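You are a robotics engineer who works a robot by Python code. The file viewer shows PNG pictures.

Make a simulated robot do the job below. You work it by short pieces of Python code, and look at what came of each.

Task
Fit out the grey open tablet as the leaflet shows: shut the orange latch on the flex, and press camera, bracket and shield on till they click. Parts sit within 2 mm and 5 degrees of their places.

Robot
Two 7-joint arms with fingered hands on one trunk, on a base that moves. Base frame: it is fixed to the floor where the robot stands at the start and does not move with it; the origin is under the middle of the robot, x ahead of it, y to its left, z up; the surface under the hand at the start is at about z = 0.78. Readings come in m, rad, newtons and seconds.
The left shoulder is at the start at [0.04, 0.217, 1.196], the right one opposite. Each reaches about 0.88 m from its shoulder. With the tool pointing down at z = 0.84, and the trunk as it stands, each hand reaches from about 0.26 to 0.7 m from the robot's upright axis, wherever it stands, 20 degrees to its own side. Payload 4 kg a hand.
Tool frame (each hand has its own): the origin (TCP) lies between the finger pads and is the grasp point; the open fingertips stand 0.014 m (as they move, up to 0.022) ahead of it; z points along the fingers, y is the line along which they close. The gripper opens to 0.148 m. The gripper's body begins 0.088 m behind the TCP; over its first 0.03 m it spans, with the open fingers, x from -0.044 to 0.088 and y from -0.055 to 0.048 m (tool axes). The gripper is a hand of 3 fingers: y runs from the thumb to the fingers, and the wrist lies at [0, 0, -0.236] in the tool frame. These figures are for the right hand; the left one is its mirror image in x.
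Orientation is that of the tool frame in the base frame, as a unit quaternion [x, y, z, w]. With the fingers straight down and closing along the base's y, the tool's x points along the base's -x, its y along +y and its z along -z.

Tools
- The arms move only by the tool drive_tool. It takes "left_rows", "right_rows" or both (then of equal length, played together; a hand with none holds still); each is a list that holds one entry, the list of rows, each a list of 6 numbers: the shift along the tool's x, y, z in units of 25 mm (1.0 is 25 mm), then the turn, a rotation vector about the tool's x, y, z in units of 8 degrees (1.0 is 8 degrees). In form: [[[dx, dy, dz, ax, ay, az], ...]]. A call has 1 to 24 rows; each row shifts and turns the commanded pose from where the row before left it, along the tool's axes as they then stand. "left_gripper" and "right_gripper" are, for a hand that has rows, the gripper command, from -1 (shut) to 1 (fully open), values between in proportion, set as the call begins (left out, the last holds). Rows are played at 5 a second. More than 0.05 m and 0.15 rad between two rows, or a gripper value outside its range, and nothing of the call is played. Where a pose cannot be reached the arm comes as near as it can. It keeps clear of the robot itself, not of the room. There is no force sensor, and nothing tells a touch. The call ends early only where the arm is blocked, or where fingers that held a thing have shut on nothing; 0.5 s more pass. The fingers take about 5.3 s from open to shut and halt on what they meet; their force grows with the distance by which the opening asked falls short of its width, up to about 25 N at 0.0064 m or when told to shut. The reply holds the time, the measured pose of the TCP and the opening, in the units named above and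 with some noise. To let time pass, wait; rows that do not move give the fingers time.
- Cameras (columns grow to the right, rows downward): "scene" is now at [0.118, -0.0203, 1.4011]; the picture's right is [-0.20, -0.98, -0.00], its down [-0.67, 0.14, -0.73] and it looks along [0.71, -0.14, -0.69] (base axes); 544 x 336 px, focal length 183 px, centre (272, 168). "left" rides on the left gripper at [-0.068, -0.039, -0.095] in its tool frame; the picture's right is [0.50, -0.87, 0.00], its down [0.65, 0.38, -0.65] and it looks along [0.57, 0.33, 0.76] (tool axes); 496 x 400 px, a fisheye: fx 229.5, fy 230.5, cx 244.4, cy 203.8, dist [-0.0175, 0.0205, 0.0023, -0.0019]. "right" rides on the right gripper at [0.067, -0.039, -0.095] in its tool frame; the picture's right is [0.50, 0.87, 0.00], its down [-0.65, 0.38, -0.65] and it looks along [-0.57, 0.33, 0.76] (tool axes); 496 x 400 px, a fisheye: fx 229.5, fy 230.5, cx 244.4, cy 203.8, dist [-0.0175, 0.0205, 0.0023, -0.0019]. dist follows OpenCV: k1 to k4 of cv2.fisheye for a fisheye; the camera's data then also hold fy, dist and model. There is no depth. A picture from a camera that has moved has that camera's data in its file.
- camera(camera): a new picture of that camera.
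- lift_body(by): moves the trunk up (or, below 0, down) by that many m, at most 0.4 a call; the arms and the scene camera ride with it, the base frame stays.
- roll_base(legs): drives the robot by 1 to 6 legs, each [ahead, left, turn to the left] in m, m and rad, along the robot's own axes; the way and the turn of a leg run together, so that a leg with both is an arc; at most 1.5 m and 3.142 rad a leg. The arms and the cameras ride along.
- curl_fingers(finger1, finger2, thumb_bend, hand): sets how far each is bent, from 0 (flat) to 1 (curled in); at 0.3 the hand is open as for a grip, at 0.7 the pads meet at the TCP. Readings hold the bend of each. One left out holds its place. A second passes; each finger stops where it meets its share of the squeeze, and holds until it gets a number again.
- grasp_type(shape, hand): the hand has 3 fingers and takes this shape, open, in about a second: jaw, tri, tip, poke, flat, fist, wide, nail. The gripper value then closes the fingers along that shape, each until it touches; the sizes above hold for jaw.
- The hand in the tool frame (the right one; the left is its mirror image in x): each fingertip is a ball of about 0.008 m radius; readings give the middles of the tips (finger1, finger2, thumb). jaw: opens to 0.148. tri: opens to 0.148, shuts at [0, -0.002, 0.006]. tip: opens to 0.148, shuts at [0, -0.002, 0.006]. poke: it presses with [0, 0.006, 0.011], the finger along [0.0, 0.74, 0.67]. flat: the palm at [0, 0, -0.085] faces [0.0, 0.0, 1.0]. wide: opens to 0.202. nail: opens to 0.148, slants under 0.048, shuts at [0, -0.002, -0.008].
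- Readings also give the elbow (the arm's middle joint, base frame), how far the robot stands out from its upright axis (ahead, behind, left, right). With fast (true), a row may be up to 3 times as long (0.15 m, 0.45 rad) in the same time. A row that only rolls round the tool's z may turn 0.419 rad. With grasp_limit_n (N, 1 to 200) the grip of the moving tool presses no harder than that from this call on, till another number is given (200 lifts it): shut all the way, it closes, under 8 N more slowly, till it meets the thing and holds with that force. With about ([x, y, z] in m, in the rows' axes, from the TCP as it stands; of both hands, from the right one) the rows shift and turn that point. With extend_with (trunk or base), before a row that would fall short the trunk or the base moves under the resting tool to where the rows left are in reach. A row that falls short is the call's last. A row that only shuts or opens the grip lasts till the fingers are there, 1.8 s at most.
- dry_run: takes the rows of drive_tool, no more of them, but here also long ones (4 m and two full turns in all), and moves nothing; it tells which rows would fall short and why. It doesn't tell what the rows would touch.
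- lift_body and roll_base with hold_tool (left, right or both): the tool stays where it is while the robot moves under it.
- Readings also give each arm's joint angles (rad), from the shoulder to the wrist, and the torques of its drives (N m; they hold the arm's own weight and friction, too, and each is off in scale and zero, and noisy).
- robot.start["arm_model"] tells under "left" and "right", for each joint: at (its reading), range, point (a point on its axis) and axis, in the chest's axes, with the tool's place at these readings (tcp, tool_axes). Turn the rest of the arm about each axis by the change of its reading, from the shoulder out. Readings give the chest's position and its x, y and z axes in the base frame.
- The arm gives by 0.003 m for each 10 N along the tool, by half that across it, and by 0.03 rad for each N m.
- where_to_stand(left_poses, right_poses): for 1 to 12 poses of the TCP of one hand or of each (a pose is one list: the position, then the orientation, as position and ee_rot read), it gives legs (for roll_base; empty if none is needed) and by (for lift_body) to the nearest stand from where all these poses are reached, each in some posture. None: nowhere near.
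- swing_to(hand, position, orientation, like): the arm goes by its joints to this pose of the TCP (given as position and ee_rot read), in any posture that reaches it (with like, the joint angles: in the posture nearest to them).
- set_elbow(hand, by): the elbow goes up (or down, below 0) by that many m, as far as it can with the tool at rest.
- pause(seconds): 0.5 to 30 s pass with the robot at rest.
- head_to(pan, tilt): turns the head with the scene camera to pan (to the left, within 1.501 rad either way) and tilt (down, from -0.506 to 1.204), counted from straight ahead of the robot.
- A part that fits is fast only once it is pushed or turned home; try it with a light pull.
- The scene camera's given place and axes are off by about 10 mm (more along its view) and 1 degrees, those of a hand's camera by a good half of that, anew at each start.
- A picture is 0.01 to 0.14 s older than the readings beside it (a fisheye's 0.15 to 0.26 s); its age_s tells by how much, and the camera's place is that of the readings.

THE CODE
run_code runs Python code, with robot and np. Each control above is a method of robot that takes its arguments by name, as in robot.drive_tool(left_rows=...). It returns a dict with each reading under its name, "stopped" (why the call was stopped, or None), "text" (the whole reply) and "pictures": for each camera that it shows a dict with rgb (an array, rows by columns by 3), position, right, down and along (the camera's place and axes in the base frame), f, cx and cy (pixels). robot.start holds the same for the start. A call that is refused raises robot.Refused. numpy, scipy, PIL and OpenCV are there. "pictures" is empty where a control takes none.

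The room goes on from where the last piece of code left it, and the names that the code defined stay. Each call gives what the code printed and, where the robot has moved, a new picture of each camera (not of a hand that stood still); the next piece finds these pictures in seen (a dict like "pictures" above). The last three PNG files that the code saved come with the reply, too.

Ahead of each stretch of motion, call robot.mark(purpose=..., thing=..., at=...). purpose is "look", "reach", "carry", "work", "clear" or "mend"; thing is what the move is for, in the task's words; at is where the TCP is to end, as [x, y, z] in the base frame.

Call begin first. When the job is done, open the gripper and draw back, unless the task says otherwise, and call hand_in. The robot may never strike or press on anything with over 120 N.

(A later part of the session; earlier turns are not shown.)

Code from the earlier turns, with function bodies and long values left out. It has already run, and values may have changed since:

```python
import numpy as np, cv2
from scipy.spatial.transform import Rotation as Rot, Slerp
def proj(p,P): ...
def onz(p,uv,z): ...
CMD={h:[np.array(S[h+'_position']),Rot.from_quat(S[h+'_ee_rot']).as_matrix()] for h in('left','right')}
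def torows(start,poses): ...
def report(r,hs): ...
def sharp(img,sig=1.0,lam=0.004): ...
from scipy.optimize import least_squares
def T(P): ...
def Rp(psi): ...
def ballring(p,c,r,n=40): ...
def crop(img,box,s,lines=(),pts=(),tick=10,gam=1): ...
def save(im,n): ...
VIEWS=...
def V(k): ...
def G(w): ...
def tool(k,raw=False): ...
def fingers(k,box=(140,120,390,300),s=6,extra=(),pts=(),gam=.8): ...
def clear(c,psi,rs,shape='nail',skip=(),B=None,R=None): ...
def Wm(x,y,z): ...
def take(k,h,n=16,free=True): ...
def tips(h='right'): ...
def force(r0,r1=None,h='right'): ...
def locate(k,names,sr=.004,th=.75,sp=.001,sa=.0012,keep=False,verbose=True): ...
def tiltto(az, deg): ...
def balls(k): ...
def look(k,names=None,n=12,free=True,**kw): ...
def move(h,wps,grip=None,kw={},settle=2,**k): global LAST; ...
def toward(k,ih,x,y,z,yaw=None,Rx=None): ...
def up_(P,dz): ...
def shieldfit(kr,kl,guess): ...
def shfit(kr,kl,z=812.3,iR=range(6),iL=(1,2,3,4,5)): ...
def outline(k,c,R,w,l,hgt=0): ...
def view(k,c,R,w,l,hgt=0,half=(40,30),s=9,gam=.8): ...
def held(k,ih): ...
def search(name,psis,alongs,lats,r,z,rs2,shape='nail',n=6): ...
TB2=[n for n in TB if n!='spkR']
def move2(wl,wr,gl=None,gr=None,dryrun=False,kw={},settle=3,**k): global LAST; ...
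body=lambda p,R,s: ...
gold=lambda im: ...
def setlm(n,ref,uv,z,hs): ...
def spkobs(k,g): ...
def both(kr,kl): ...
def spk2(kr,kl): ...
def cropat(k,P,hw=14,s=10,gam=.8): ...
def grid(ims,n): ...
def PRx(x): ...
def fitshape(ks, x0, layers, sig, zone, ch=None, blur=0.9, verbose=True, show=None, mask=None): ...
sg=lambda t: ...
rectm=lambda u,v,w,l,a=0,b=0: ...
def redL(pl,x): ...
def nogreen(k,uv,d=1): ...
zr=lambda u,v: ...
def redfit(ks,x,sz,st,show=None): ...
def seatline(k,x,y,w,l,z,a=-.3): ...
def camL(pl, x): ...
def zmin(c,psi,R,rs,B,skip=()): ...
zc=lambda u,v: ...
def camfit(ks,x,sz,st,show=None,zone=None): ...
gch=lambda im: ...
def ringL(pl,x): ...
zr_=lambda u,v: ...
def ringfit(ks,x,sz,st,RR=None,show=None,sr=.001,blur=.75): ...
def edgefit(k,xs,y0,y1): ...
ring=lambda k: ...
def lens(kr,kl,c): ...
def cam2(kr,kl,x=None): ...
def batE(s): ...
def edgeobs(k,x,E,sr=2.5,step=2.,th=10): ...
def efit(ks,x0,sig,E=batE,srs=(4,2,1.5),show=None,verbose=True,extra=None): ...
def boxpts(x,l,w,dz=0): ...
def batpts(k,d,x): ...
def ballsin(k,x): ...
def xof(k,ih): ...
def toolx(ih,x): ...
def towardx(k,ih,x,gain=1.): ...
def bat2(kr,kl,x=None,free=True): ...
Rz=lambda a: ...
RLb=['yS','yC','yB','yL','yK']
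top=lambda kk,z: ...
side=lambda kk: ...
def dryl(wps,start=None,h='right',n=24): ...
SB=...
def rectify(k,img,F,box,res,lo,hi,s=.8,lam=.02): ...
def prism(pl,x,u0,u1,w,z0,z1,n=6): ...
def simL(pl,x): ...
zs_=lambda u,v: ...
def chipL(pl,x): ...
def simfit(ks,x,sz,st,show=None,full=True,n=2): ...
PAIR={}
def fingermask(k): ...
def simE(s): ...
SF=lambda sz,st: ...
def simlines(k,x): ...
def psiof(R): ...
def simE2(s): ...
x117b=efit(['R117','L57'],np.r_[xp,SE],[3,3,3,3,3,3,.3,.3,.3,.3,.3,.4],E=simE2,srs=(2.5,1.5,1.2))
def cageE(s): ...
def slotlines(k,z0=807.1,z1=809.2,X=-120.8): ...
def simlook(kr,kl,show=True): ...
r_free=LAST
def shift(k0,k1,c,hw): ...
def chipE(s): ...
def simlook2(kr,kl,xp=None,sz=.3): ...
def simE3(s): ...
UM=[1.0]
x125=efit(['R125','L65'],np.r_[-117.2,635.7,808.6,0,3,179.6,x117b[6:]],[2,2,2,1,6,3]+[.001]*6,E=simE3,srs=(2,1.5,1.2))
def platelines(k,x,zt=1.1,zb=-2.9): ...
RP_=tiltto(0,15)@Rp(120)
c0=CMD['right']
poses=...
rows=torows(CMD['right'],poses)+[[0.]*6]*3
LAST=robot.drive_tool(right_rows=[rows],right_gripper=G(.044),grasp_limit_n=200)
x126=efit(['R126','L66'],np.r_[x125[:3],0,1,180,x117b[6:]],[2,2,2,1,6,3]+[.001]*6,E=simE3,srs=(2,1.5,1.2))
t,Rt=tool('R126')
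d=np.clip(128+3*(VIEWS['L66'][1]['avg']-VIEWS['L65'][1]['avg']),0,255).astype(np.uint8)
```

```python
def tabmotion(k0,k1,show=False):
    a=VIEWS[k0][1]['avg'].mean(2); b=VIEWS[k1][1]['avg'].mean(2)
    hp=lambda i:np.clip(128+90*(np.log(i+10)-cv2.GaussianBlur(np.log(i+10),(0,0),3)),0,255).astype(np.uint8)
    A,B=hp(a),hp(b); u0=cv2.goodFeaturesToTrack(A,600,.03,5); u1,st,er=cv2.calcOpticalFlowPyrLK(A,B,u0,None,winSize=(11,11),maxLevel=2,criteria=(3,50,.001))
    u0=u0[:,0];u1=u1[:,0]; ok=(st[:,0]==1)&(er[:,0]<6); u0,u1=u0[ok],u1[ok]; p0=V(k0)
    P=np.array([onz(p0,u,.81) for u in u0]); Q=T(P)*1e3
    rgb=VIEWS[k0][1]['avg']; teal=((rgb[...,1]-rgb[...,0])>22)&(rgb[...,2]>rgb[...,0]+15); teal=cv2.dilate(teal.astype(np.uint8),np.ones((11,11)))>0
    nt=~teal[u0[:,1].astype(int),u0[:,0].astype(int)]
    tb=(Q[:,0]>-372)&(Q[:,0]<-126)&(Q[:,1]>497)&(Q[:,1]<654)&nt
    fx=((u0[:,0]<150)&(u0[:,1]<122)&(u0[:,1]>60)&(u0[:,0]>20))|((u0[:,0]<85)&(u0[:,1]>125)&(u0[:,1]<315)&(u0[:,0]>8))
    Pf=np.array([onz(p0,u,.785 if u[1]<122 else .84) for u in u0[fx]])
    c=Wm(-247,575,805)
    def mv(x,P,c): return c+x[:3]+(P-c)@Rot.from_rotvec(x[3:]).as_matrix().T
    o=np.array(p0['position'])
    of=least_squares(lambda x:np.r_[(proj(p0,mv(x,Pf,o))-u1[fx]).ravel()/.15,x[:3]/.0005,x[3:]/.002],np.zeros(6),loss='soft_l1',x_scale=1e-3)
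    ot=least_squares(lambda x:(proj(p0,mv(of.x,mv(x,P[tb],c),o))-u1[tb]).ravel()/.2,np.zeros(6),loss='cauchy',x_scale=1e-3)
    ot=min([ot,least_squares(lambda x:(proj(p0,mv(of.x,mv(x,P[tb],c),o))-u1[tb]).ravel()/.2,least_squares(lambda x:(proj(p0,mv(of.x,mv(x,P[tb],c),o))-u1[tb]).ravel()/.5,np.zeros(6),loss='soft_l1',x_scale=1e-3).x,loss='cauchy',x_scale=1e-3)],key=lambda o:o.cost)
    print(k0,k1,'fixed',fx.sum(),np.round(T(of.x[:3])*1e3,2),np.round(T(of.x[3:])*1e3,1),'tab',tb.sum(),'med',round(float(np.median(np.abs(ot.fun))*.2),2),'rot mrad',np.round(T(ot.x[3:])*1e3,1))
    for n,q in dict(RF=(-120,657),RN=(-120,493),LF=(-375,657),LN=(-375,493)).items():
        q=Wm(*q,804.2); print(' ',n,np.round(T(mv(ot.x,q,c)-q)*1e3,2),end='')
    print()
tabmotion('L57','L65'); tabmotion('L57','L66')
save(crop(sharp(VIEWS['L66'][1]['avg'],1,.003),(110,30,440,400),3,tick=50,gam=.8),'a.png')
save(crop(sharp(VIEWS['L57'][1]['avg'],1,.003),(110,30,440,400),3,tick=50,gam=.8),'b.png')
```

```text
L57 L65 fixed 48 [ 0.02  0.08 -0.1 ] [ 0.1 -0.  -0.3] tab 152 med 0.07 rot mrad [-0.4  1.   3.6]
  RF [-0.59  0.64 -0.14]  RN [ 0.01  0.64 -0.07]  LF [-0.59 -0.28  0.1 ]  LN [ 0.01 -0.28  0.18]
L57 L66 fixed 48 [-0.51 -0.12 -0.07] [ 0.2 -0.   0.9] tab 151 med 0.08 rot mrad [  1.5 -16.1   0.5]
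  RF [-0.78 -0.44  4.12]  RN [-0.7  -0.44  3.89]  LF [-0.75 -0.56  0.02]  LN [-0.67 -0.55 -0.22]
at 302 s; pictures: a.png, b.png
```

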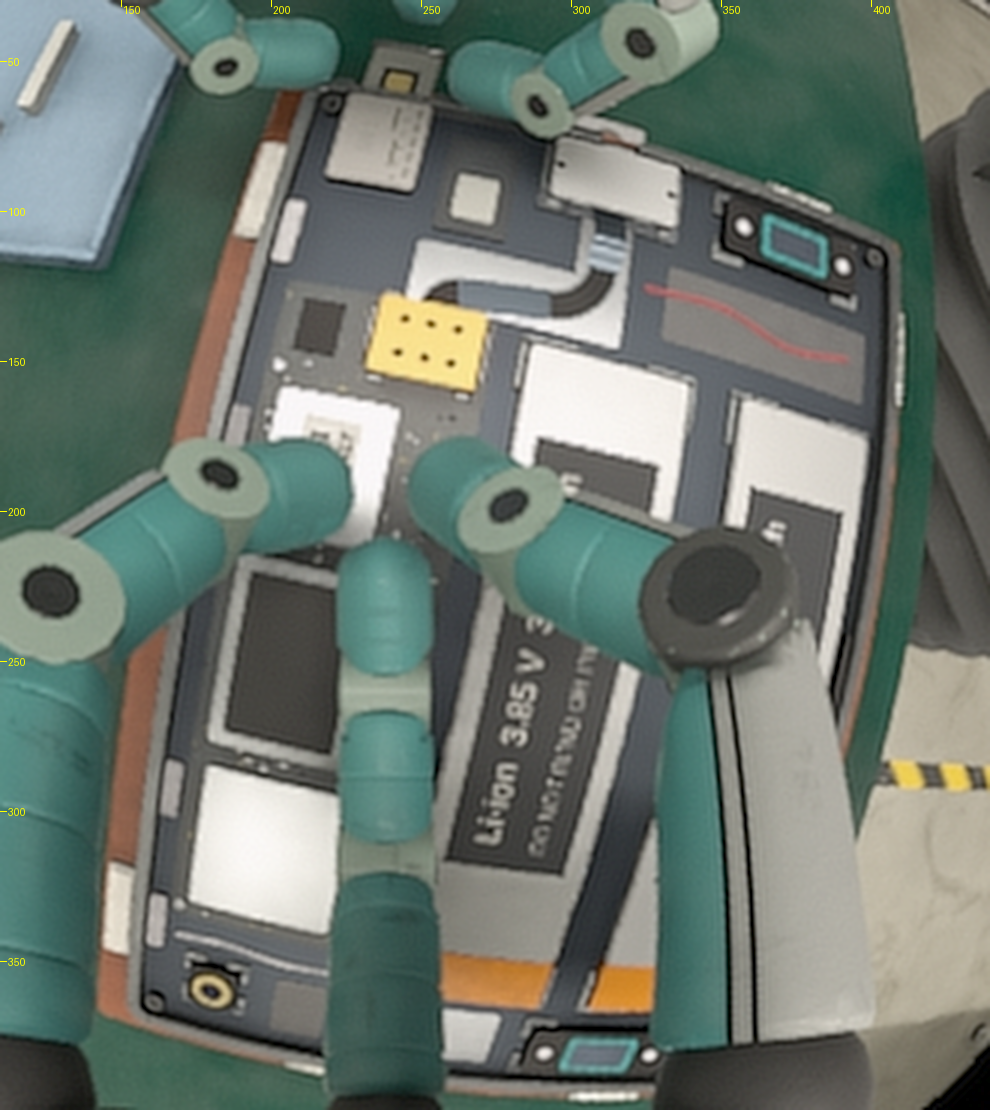

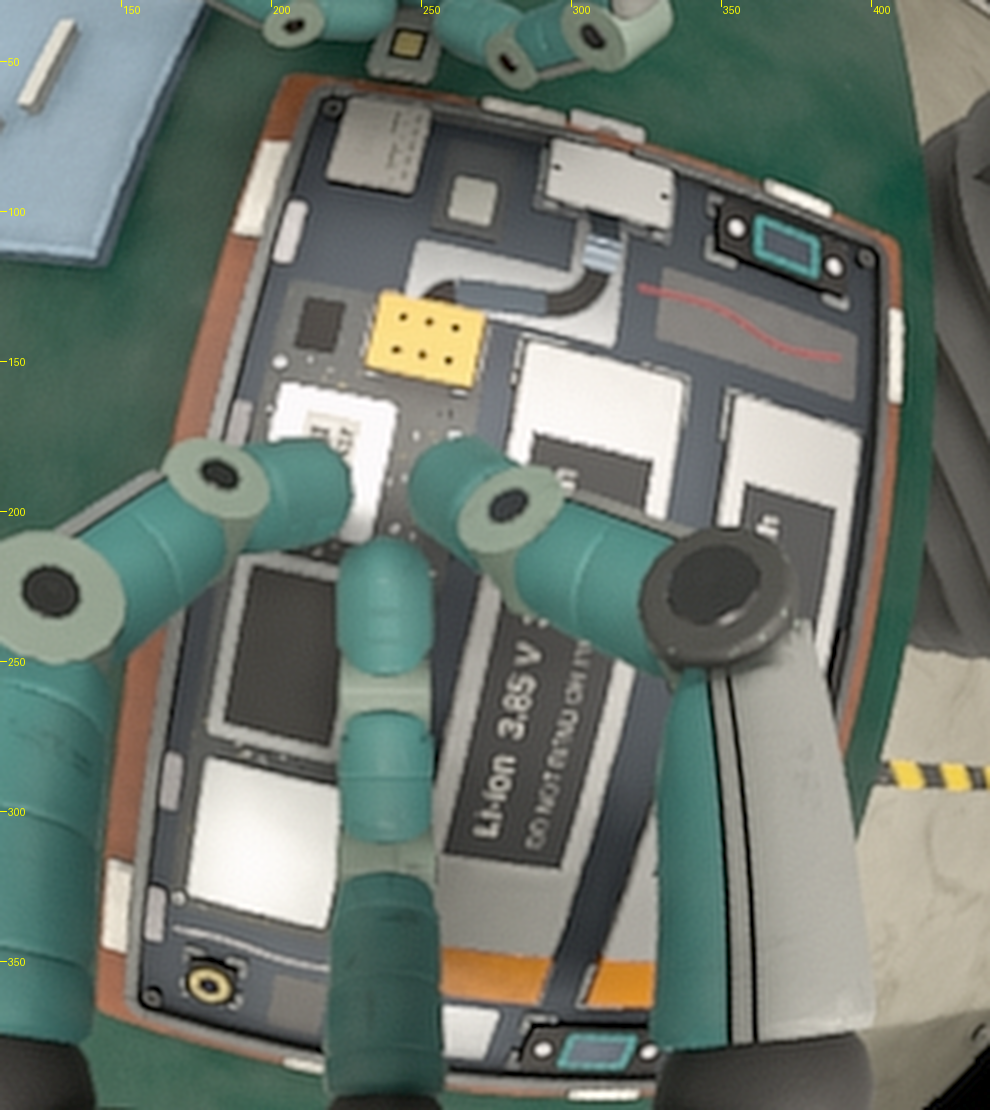

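```python
robot.mark(purpose='mend',thing='tablet',at=Wm(-100,636.2,812).tolist())
pts=[(-110.3,636.2,810.0),(-109.3,636.4,809.0),(-108.4,636.6,807.9),(-107.6,636.7,806.8),(-106.8,636.7,805.9),(-105.3,636.7,805.4),(-103,636.6,805.3),(-100.5,636.4,805.5),(-98.8,636.3,806.5),(-98.5,636.2,809),(-99.3,636.2,811.2),(-100,636.2,812)]
poses=[(Wm(*q),RP_) for q in pts]
for q in pts[6:]: print(q,clear(q,0,[30],B=SB,R=RP_))
LAST=robot.drive_tool(right_rows=[torows(CMD['right'],poses)+[[0.]*6]*2]); CMD['right']=list(poses[-1]); report(LAST,['right']); tips(); force(r_free)
_=simlook2('R127','L67',xp=x125[:6]); tabmotion('L57','L67')
x127=efit(['R127','L67'],np.r_[x125[:3],0,1,180,x117b[6:]],[2,2,2,1,6,3]+[.001]*6,E=simE3,srs=(2,1.5,1.2))
print(balls('R127')+[0,0,8])
save(fingers('R127',(170,150,340,280),8,extra=simlines('R127',x127)+platelines('R127',x127),gam=.6),'a.png')
```

```text
(-103, 636.6, 805.3) [('wallN', -0.8), ('wallF', 0.8), ('clamp', 1.4)]
(-100.5, 636.4, 805.5) [('wallN', 1.1), ('clamp', 1.6), ('wallF', 2.3)]
(-98.8, 636.3, 806.5) [('clamp', 2.7), ('wallN', 3.0), ('wallF', 4.0)]
(-98.5, 636.2, 809) [('wallN', 5.0), ('clamp', 5.2), ('wallF', 5.8)]
(-99.3, 636.2, 811.2) [('wallN', 6.2), ('wallF', 6.9), ('clamp', 7.3)]
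(-100, 636.2, 812) [('wallN', 6.5), ('wallF', 7.2), ('clamp', 8.1)]
t 304.8 stopped None
right [ 0.639  -0.0623  0.812 ] err mm [-1.9  1.3  0. ] rot err deg [ 0.19 -0.05 -0.06] open 0.0427 q [1.173, 1.115, -1.375, 2.321, -2.382, 1.578, 0.976] tq [12.38, 4.81, 6.08, 1.68, -0.13, -0.1, -0.16]
tips r [30.2 29.2 30. ] z [-8.4 -8.2 -8.1] bend [0.62, 0.62, 0.51] open 0.0427
force on hand [-0.3  0.5 -0.5] resid [-1.55  1.28  0.25  0.64 -0.12 -0.13  0.01]
R127 cam [-100.6  635.8  811.9] read [-100.8  635.3  811.7] cmd [-100.   636.2  812. ] rot [ 0.13  0.23 -0.01]
R127 tool [-100.25  635.26  810.91] vc [ 0.  -0.5 -0.9] [-0.3 -0.3  1.6] ['chipS', 'chipB', 'gold', 'simtxt', 'simc', 'xtal', 'ant2', 'simc2', 'yC', 'yB'] rms 0.18
L67 cam [-233.8  612.9  842.9] read [-233.8  613.9  843.9] cmd [-231.8  611.3  845.1] rot [-0.27 -0.2   0.21]
L67 tool [-233.79  613.8   844.36] vc [0.1 0.3 1. ] [-0.1 -1.7 -0.9] ['chipS', 'chipB', 'simc', 'wire', 'cpu', 'ant1', 'ant2', 'simc2', 'shl', 'brk1', 'yS', 'yC', 'yB'] rms 0.19
pred [-117.09  635.7   808.67    1.      0.48  181.76]
L57 L67 fixed 48 [0.03 0.01 0.05] [-0.2 -0.3 -0.3] tab 152 med 0.07 rot mrad [-0.3  0.5  2.9]
  RF [-0.55  0.29 -0.1 ]  RN [-0.08  0.29 -0.06]  LF [-0.55 -0.44  0.02]  LN [-0.08 -0.44  0.06]
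efit [-116.93  635.73  808.65    0.61    4.12  177.53    8.84    6.78   12.92    9.89   13.31   18.03] {'R127': (72, 0.11), 'L67': (72, 0.11)} sd [0.06 0.04 0.06 0.26 0.64 0.39]
[[ -68.9  635.6  811.1]
 [-111.5  609.5  822.4]
 [-113.   661.   822.8]]
at 305 s; pictures: scene, right, b.png, a.png
```

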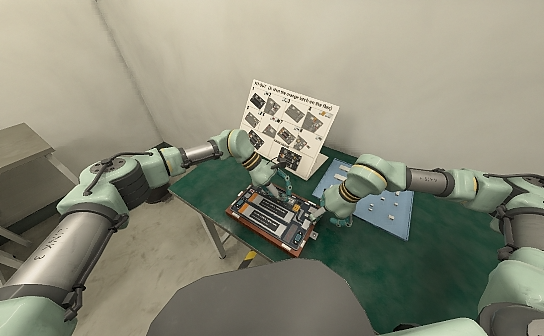

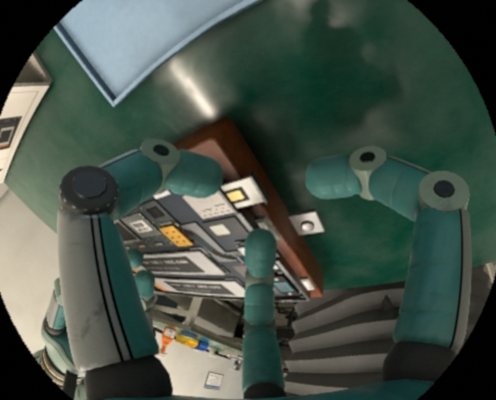

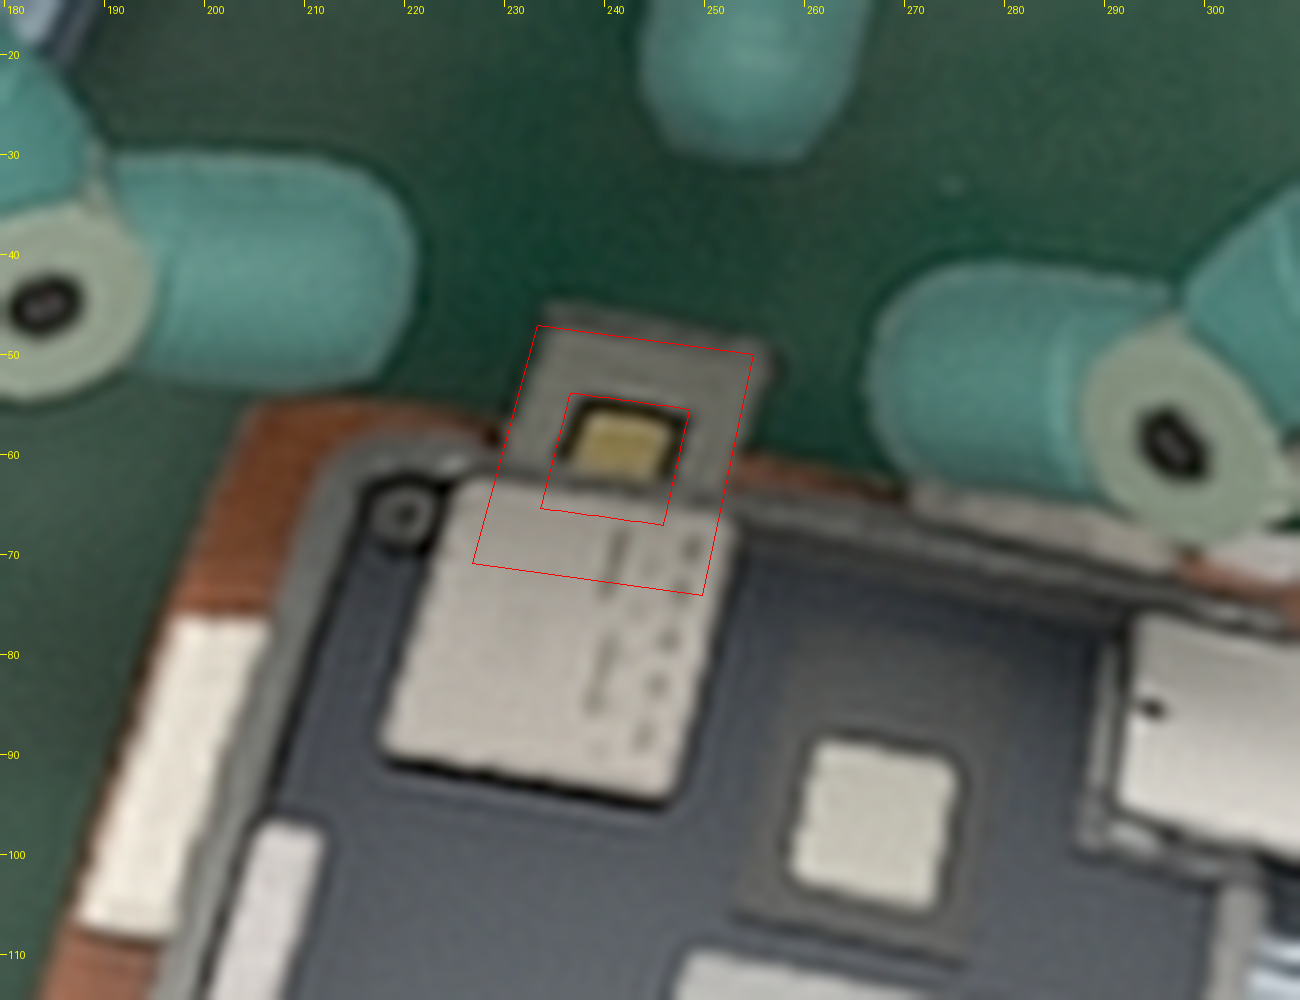

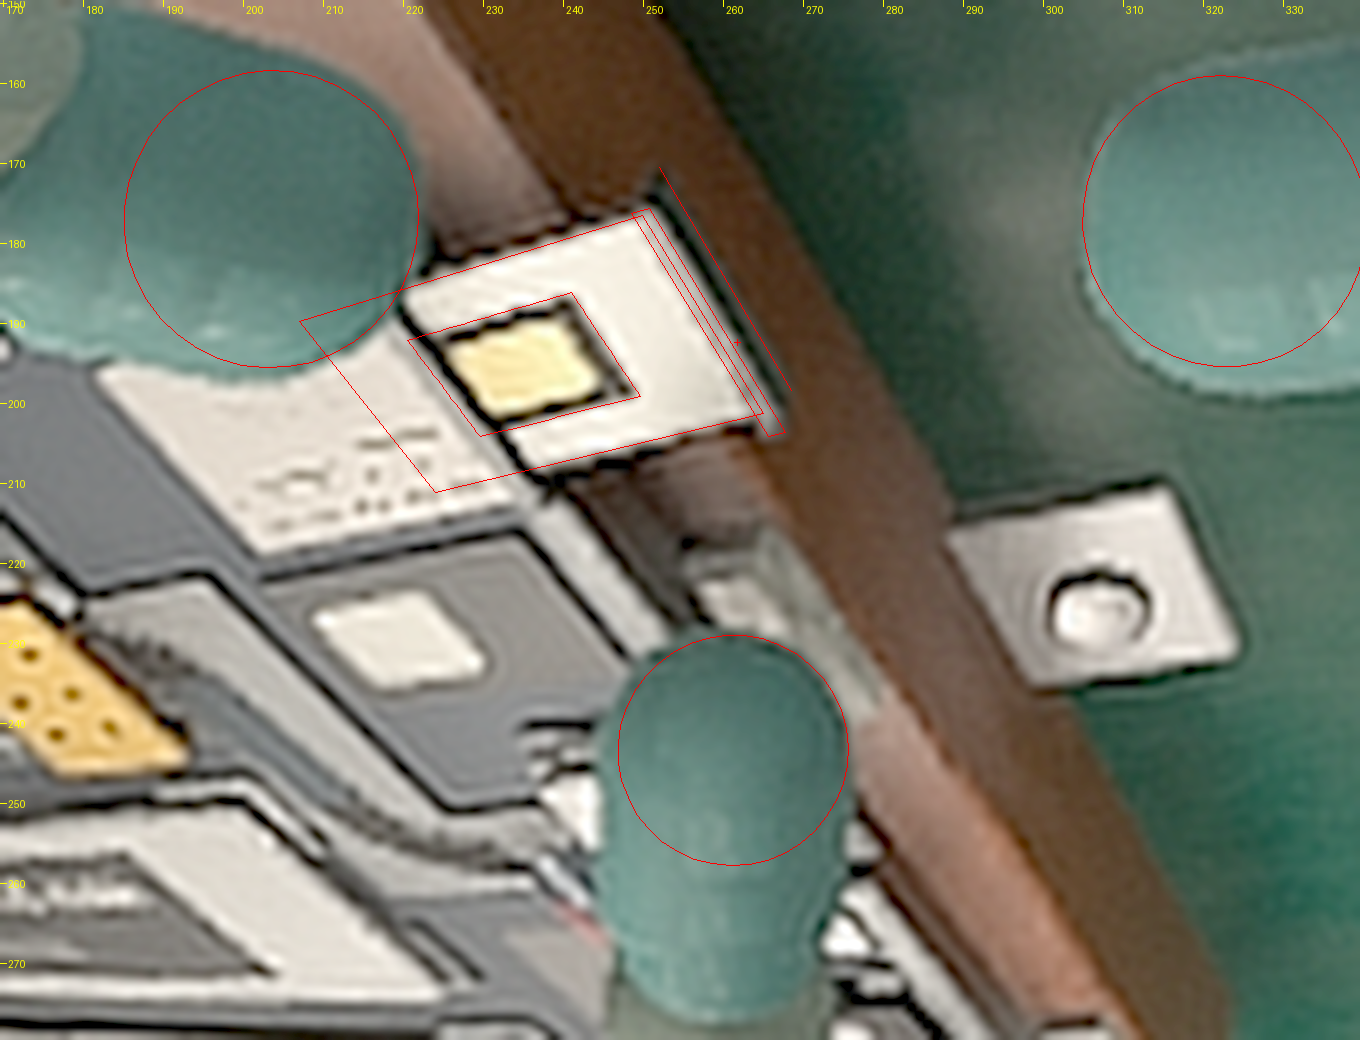

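```python
r_free=LAST
P=(Wm(-123.0,636.2,812.6),RP_)
robot.mark(purpose='reach',thing='SIM tray',at=P[0].tolist())
move('right',[P],n=5,settle=3); tips(); force(r_free)
def pushlook(kr,kl,xg,fit=True):
    look(kr,TB2+RLb,free=False,sp=.002,sa=.002); take(kl,'left'); locate(kl,TB2+RLb,sp=.002,sa=.003); PAIR[kl]=kr; tabmotion('L57',kl)
    b=balls(kr)+[0,0,8]; print(b.tolist())
    x=np.r_[xg[:6],x117b[6:]]
    if fit: UM[0]=min(1.,x[0]+118.5); x=efit([kr,kl],x,[2,2,2,1,6,3]+[.001]*6,E=simE3,srs=(2.5,1.5,1.2))
    save(fingers(kr,(220,140,360,250),9,extra=simlines(kr,x)+platelines(kr,x),gam=.6),'a.png')
    save(crop(sharp(VIEWS[kl][1]['avg'],1,.003),(190,15,300,105),11,simlines(kl,x)+platelines(kl,x)+[ballring(V(kl),Wm(*q),.008) for q in b],gam=.7),'b.png')
    return x
x128=pushlook('R128','L68',x127)
```

```text
t 306.5 stopped None
right [ 0.6441 -0.0418  0.8134] err mm [-2.6 -0.5  0.8] rot err deg [ 0.19 -0.05 -0.06] open 0.0427 q [1.189, 1.047, -1.377, 2.281, -2.393, 1.604, 0.984] tq [13.01, 4.6, 5.73, 0.85, -0.12, -0.26, -0.23]
tips r [30.2 29.2 30. ] z [-8.4 -8.2 -8.1] bend [0.62, 0.62, 0.51] open 0.0427
force on hand [ 1.  -0.5  1.5] resid [ 0.85 -0.04 -0.19 -0.52  0.16 -0.04 -0.07]
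R128 cam [-121.8  634.7  813. ] read [-121.9  635.   813.1] cmd [-123.   636.2  812.6] rot [0.05 0.2  0.05]
R128 tool [-122.29  634.65  811.61] vc [-0.4 -0.3 -1.4] [ 0.3 -0.3 -0.7] ['chipS', 'chipB', 'gold', 'simc', 'xtal', 'cpu', 'slots', 'brk1', 'yC', 'yB'] rms 0.16
L68 cam [-233.7  612.8  842.9] read [-233.7  613.8  843.9] cmd [-231.8  611.3  845.1] rot [-0.27 -0.2   0.2 ]
L68 tool [-233.72  613.78  844.53] vc [-0.1  0.3  1.2] [-1.5 -1.8 -0.6] ['chipB', 'simc', 'wire', 'cpu', 'ant1', 'ant2', 'simc2', 'shl', 'brk1', 'yS', 'yC', 'yB'] rms 0.24
L57 L68 fixed 48 [-0.   -0.01  0.03] [-0.1 -0.1  0.1] tab 149 med 0.08 rot mrad [-0.2  0.6  2.4]
  RF [-0.58  0.21 -0.11]  RN [-0.19  0.21 -0.09]  LF [-0.58 -0.4   0.05]  LN [-0.19 -0.4   0.08]
[[-91.0, 635.0, 811.8], [-133.6, 608.9, 823.1], [-135.0, 660.4, 823.5]]
efit [-116.92  635.72  808.77    1.5     3.94  177.47    8.84    6.78   12.92    9.89   13.31   18.03] {'R128': (72, 0.1), 'L68': (72, 0.15)} sd [0.05 0.04 0.06 0.24 0.63 0.4 ]
at 307 s; pictures: scene, right, a.png, b.png
```

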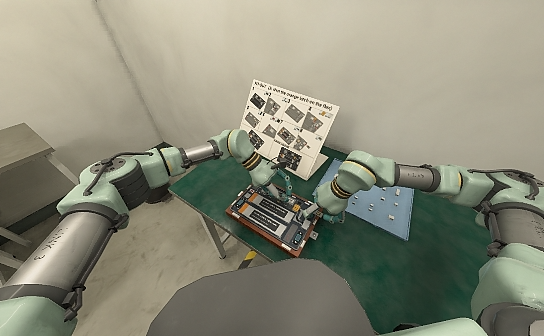

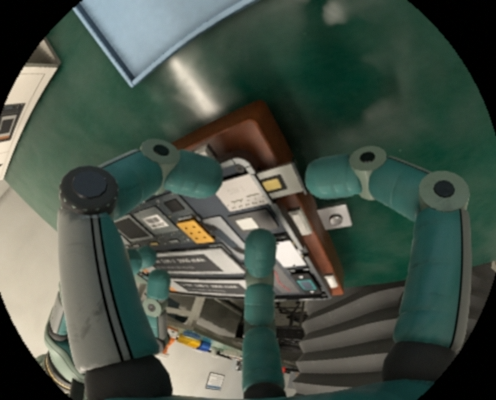

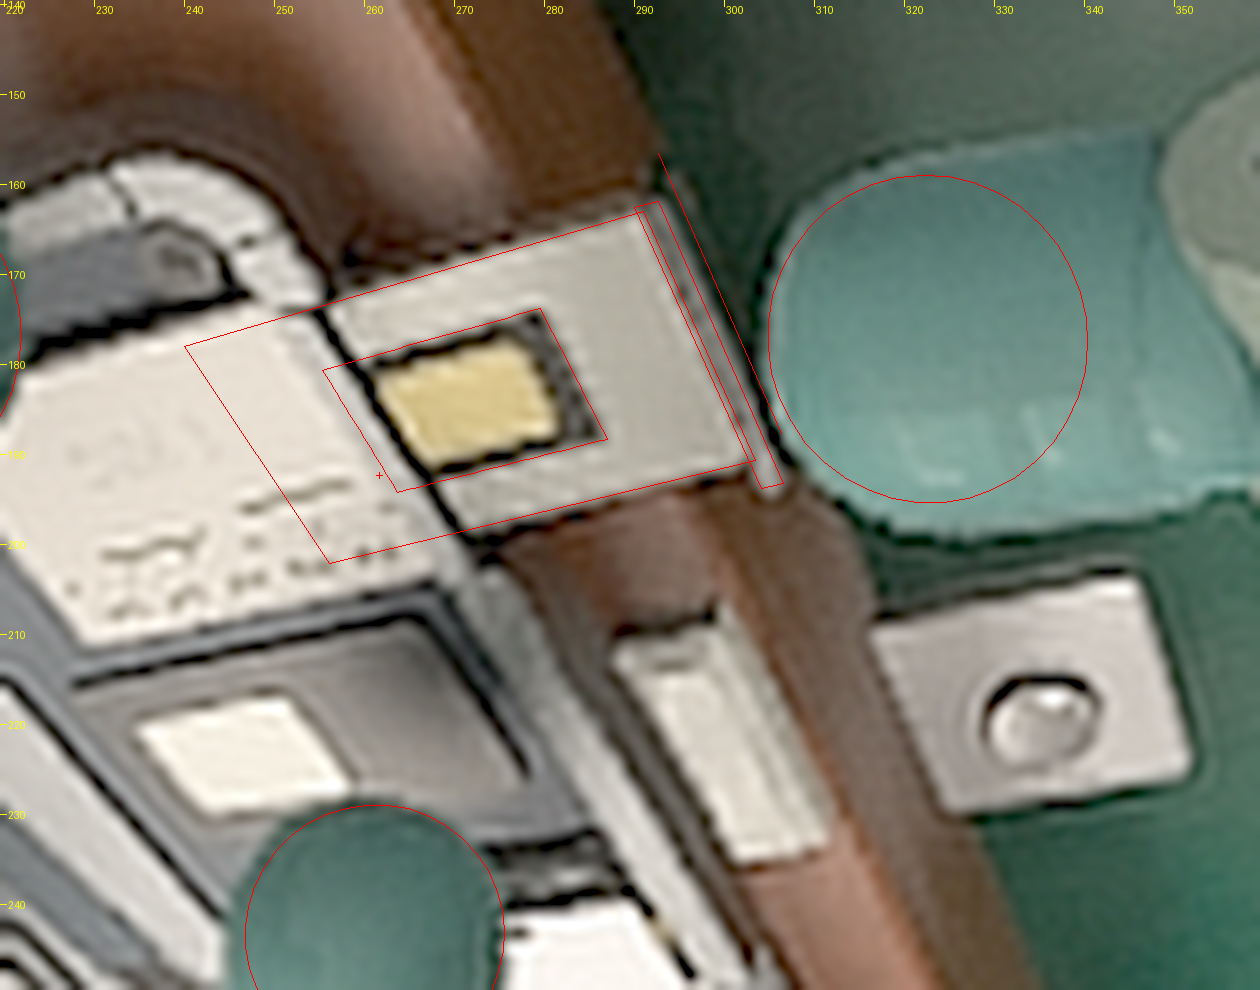

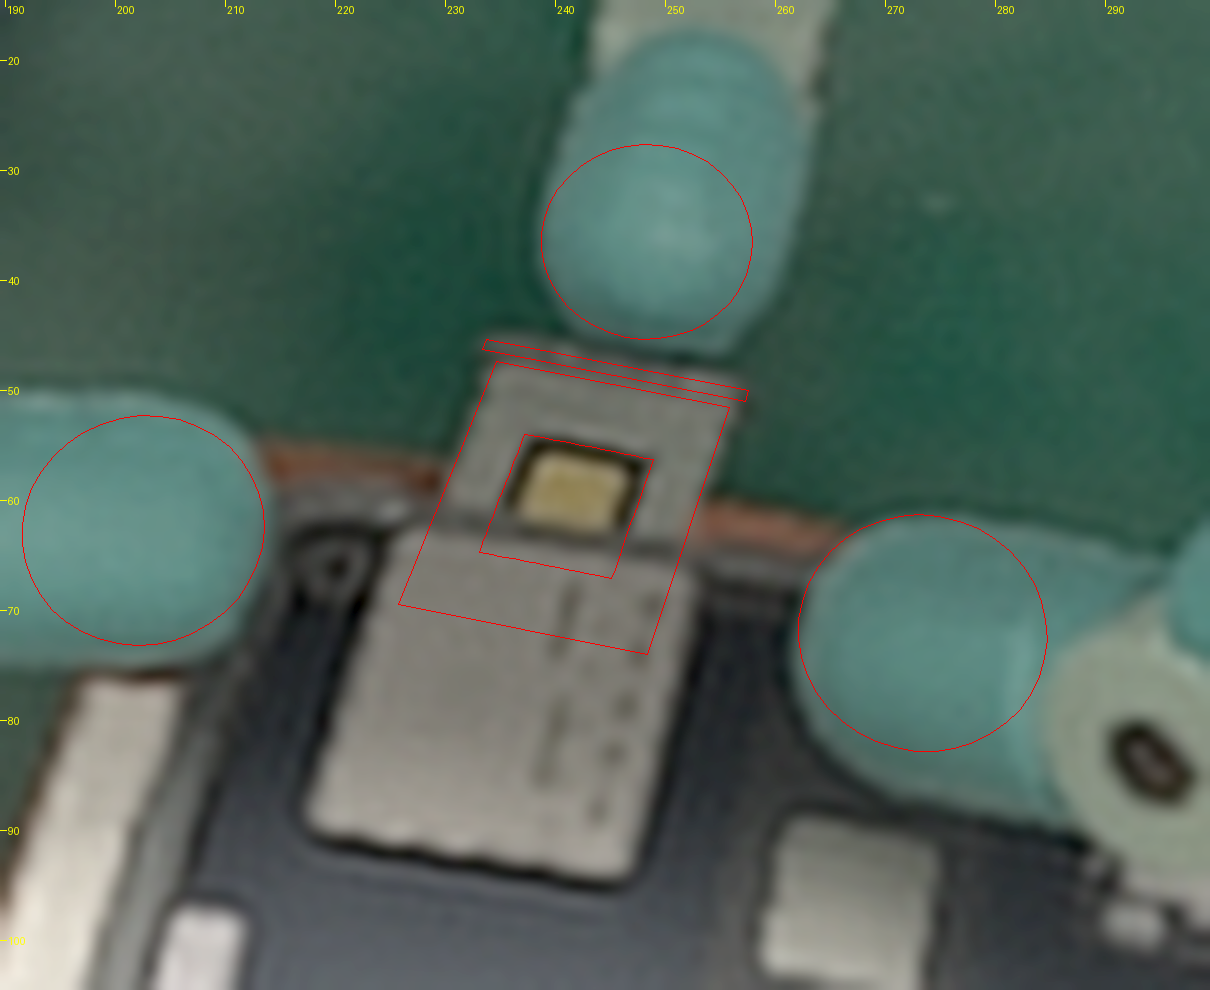

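```python
r_free=LAST
robot.mark(purpose='work',thing='SIM tray',at=Wm(-145,637.8,813.8).tolist())
move('right',[(Wm(-125.5,637.2,812.7),RP_),(Wm(-134.5,637.7,813.4),RP_)],n=8,settle=2); tips(); force(r_free)
x129=pushlook('R129','L69',np.array([-124.5,636,808.9,0,2,179.5]),fit=False)
```

```text
t 309.0 stopped None
right [ 0.6505 -0.0296  0.8127] err mm [-0.5  1.  -0.7] rot err deg [ 0.19 -0.05 -0.06] open 0.0427 q [1.197, 1.012, -1.377, 2.25, -2.395, 1.614, 0.983] tq [12.9, 4.15, 5.58, 0.79, -0.23, -0.23, -0.14]
tips r [30.2 29.2 30. ] z [-8.4 -8.2 -8.1] bend [0.62, 0.62, 0.51] open 0.0427
force on hand [ 0.4 -0.2  0.8] resid [ 0.07 -0.39 -0.01  0.08 -0.06  0.06  0.09]
R129 cam [-135.1  636.3  812.4] read [-135.3  638.2  812.4] cmd [-134.5  637.7  813.4] rot [0.08 0.19 0.06]
R129 tool [-134.33  636.65  812.19] vc [ 0.8 -0.4 -0.2] [-0.5 -0.6 -0.1] ['chipB', 'gold', 'simc', 'wire', 'xtal', 'cpu', 'ant1', 'slots', 'simc2', 'shl', 'brk1', 'yC', 'yB', 'yK'] rms 0.25
L69 cam [-233.8  612.9  842.9] read [-233.8  613.9  843.9] cmd [-231.8  611.3  845.1] rot [-0.27 -0.2   0.2 ]
L69 tool [-233.59  613.81  844.45] vc [0.3 0.2 1.1] [ 0.  -3.1 -1.4] ['chipB', 'simtxt', 'simc', 'wire', 'cpu', 'ant2', 'simc2', 'shl', 'brk1', 'yS', 'yB'] rms 0.26
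L57 L69 fixed 48 [-0.01  0.04  0.03] [-0.2 -0.1 -0.1] tab 144 med 0.09 rot mrad [0.1 0.6 2.5]
  RF [-0.56  0.21 -0.08]  RN [-0.14  0.22 -0.1 ]  LF [-0.56 -0.44  0.08]  LN [-0.14 -0.43  0.06]
[[-103.0, 637.0, 812.4], [-145.6, 610.9, 823.7], [-147.0, 662.4, 824.1]]
at 309 s; pictures: scene, right, a.png, b.png
```

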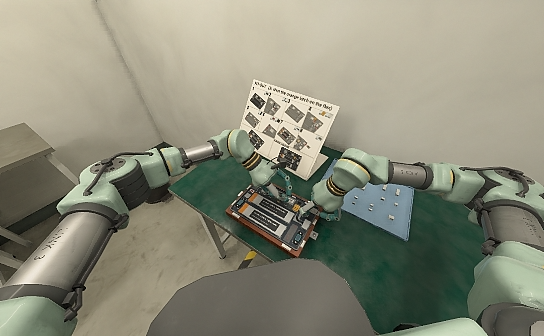

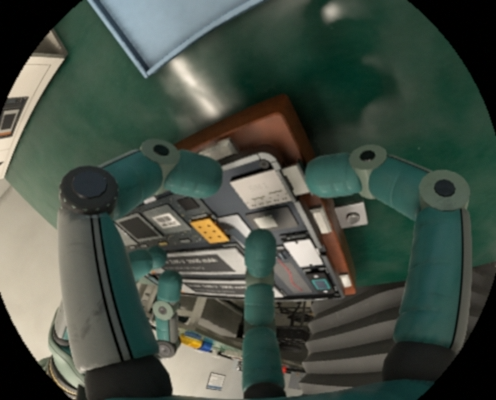

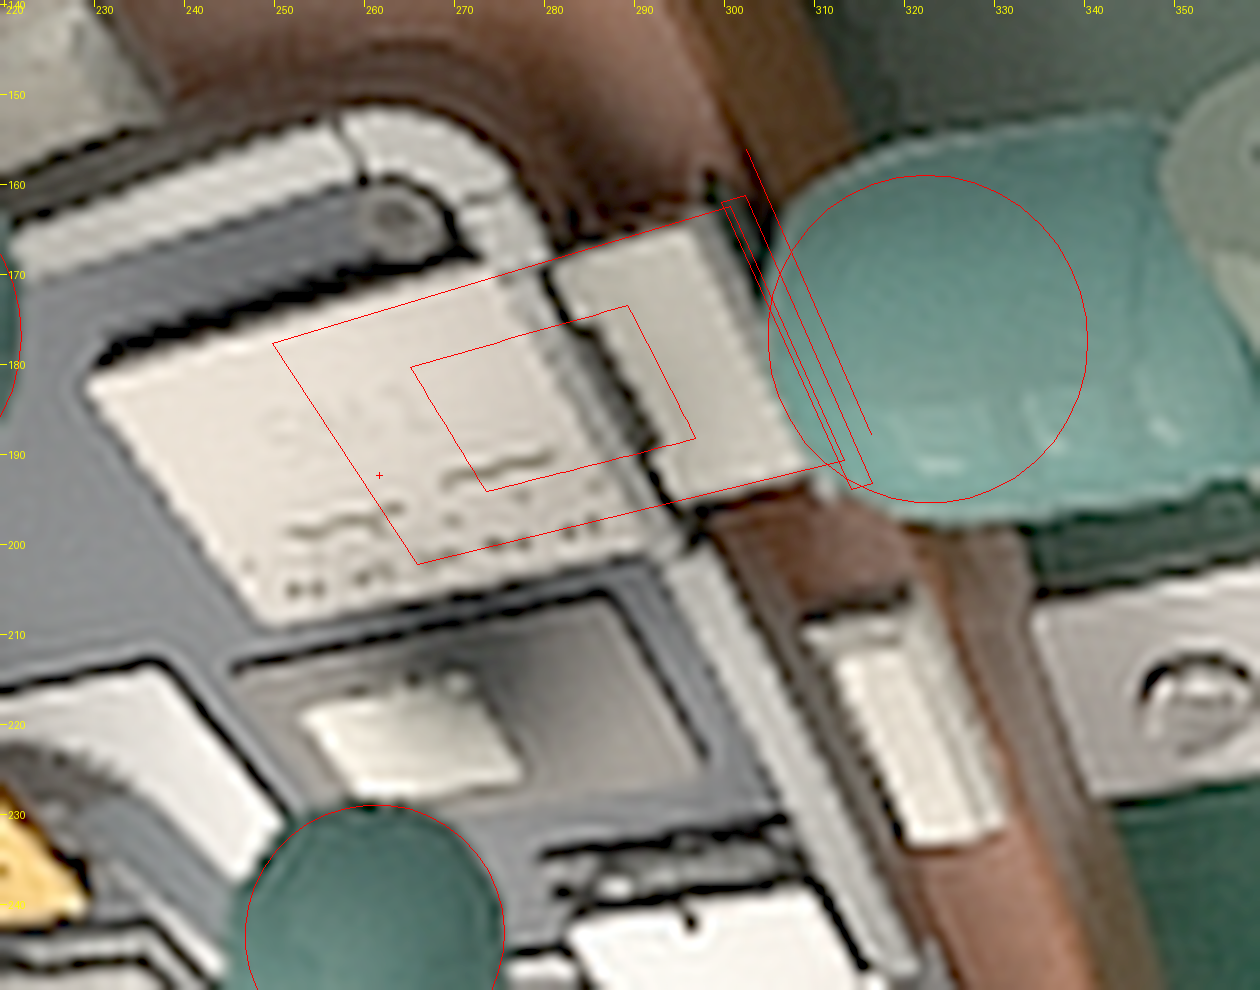

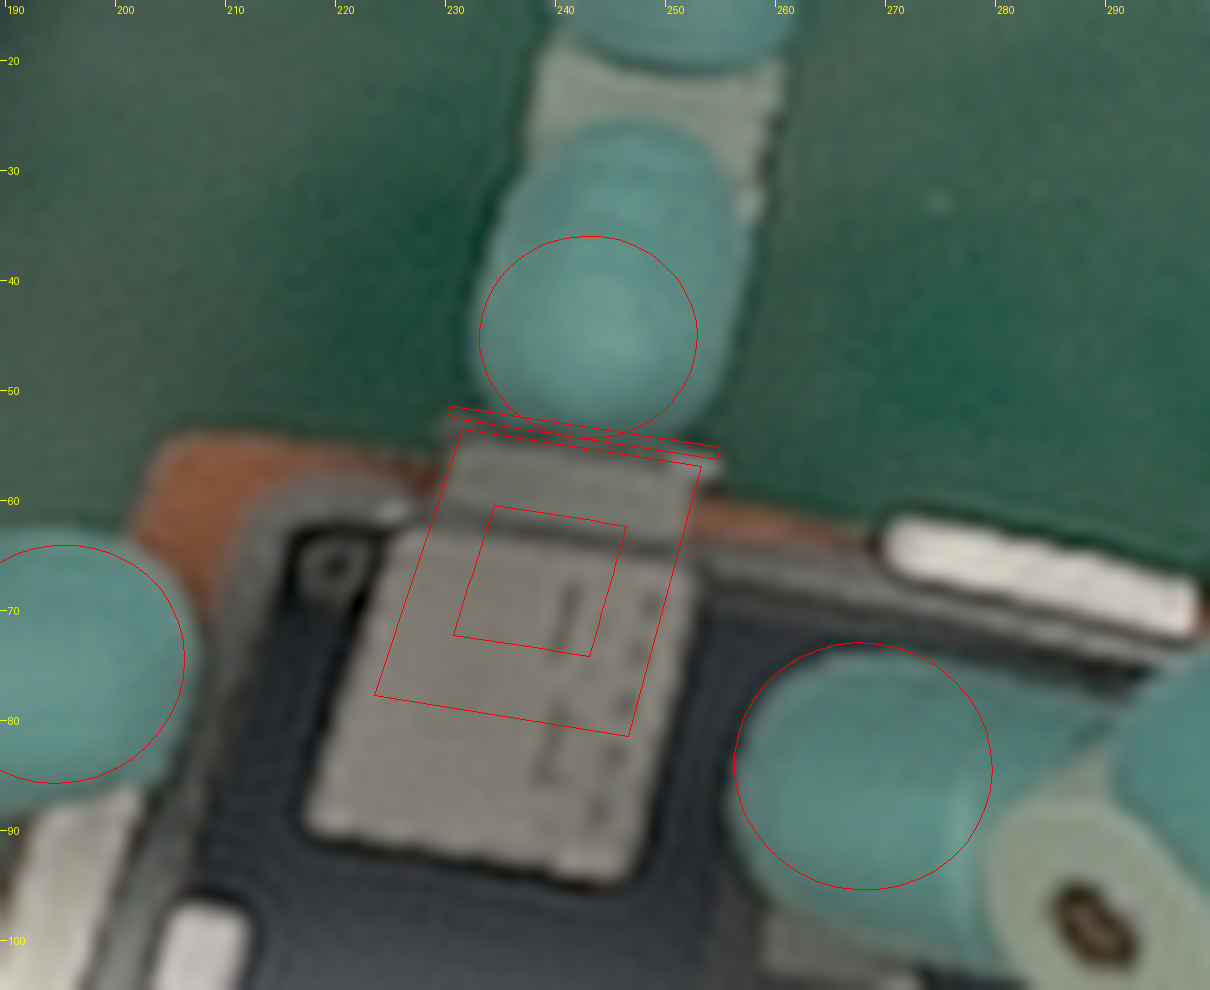

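```python
r_free=LAST
move('right',[(Wm(-138,637.5,814.0),RP_),(Wm(-144.2,637.4,814.2),RP_)],n=8,settle=2); tips(); force(r_free)
x130=pushlook('R130','L70',np.array([-134.4,636,809,0,0,179.7]),fit=False)
save(fingers('R130',(270,140,350,220),12,gam=.6),'c.png')
```

```text
t 311.2 stopped None
right [ 0.6532 -0.022   0.8144] err mm [ 0.  -0.9  0.2] rot err deg [ 0.19 -0.05 -0.06] open 0.0428 q [1.206, 0.988, -1.377, 2.227, -2.395, 1.625, 0.981] tq [13.64, 3.83, 5.8, 1.04, -0.18, -0.33, -0.2]
tips r [30.2 29.2 30. ] z [-8.4 -8.2 -8.1] bend [0.62, 0.62, 0.51] open 0.0428
force on hand [ 0.2  0.5 -1.2] resid [ 0.35 -0.08 -0.15  0.   -0.    0.   -0.06]
R130 cam [-143.5  638.6  813.7] read [-143.4  638.9  814.1] cmd [-144.2  637.4  814.2] rot [ 0.06  0.13 -0.  ]
R130 tool [-143.73  637.62  813.09] vc [-0.3 -1.1 -0.6] [-0.7 -1.   0.2] ['gold', 'simtxt', 'simc', 'wire', 'xtal', 'cpu', 'ant1', 'slots', 'simc2', 'shl', 'brk1', 'yK'] rms 0.19
L70 cam [-233.7  612.9  842.9] read [-233.7  613.9  843.9] cmd [-231.8  611.3  845.1] rot [-0.27 -0.2   0.21]
L70 tool [-233.78  613.79  844.61] vc [-0.2  0.3  1.3] [-1.6 -1.3 -1.2] ['chipB', 'simtxt', 'simc', 'wire', 'cpu', 'ant1', 'ant2', 'simc2', 'shl', 'yS', 'yB'] rms 0.26
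L57 L70 fixed 46 [-0.02  0.02 -0.01] [ 0.  -0.1  0. ] tab 137 med 0.09 rot mrad [-0.2  0.4  2.4]
  RF [-0.57  0.17 -0.03]  RN [-0.17  0.17  0.01]  LF [-0.57 -0.46  0.08]  LN [-0.17 -0.45  0.12]
[[-112.4, 638.0, 813.3], [-155.0, 611.9, 824.6], [-156.4, 663.4, 825.0]]
at 311 s; pictures: scene, right, a.png, b.png, c.png
```

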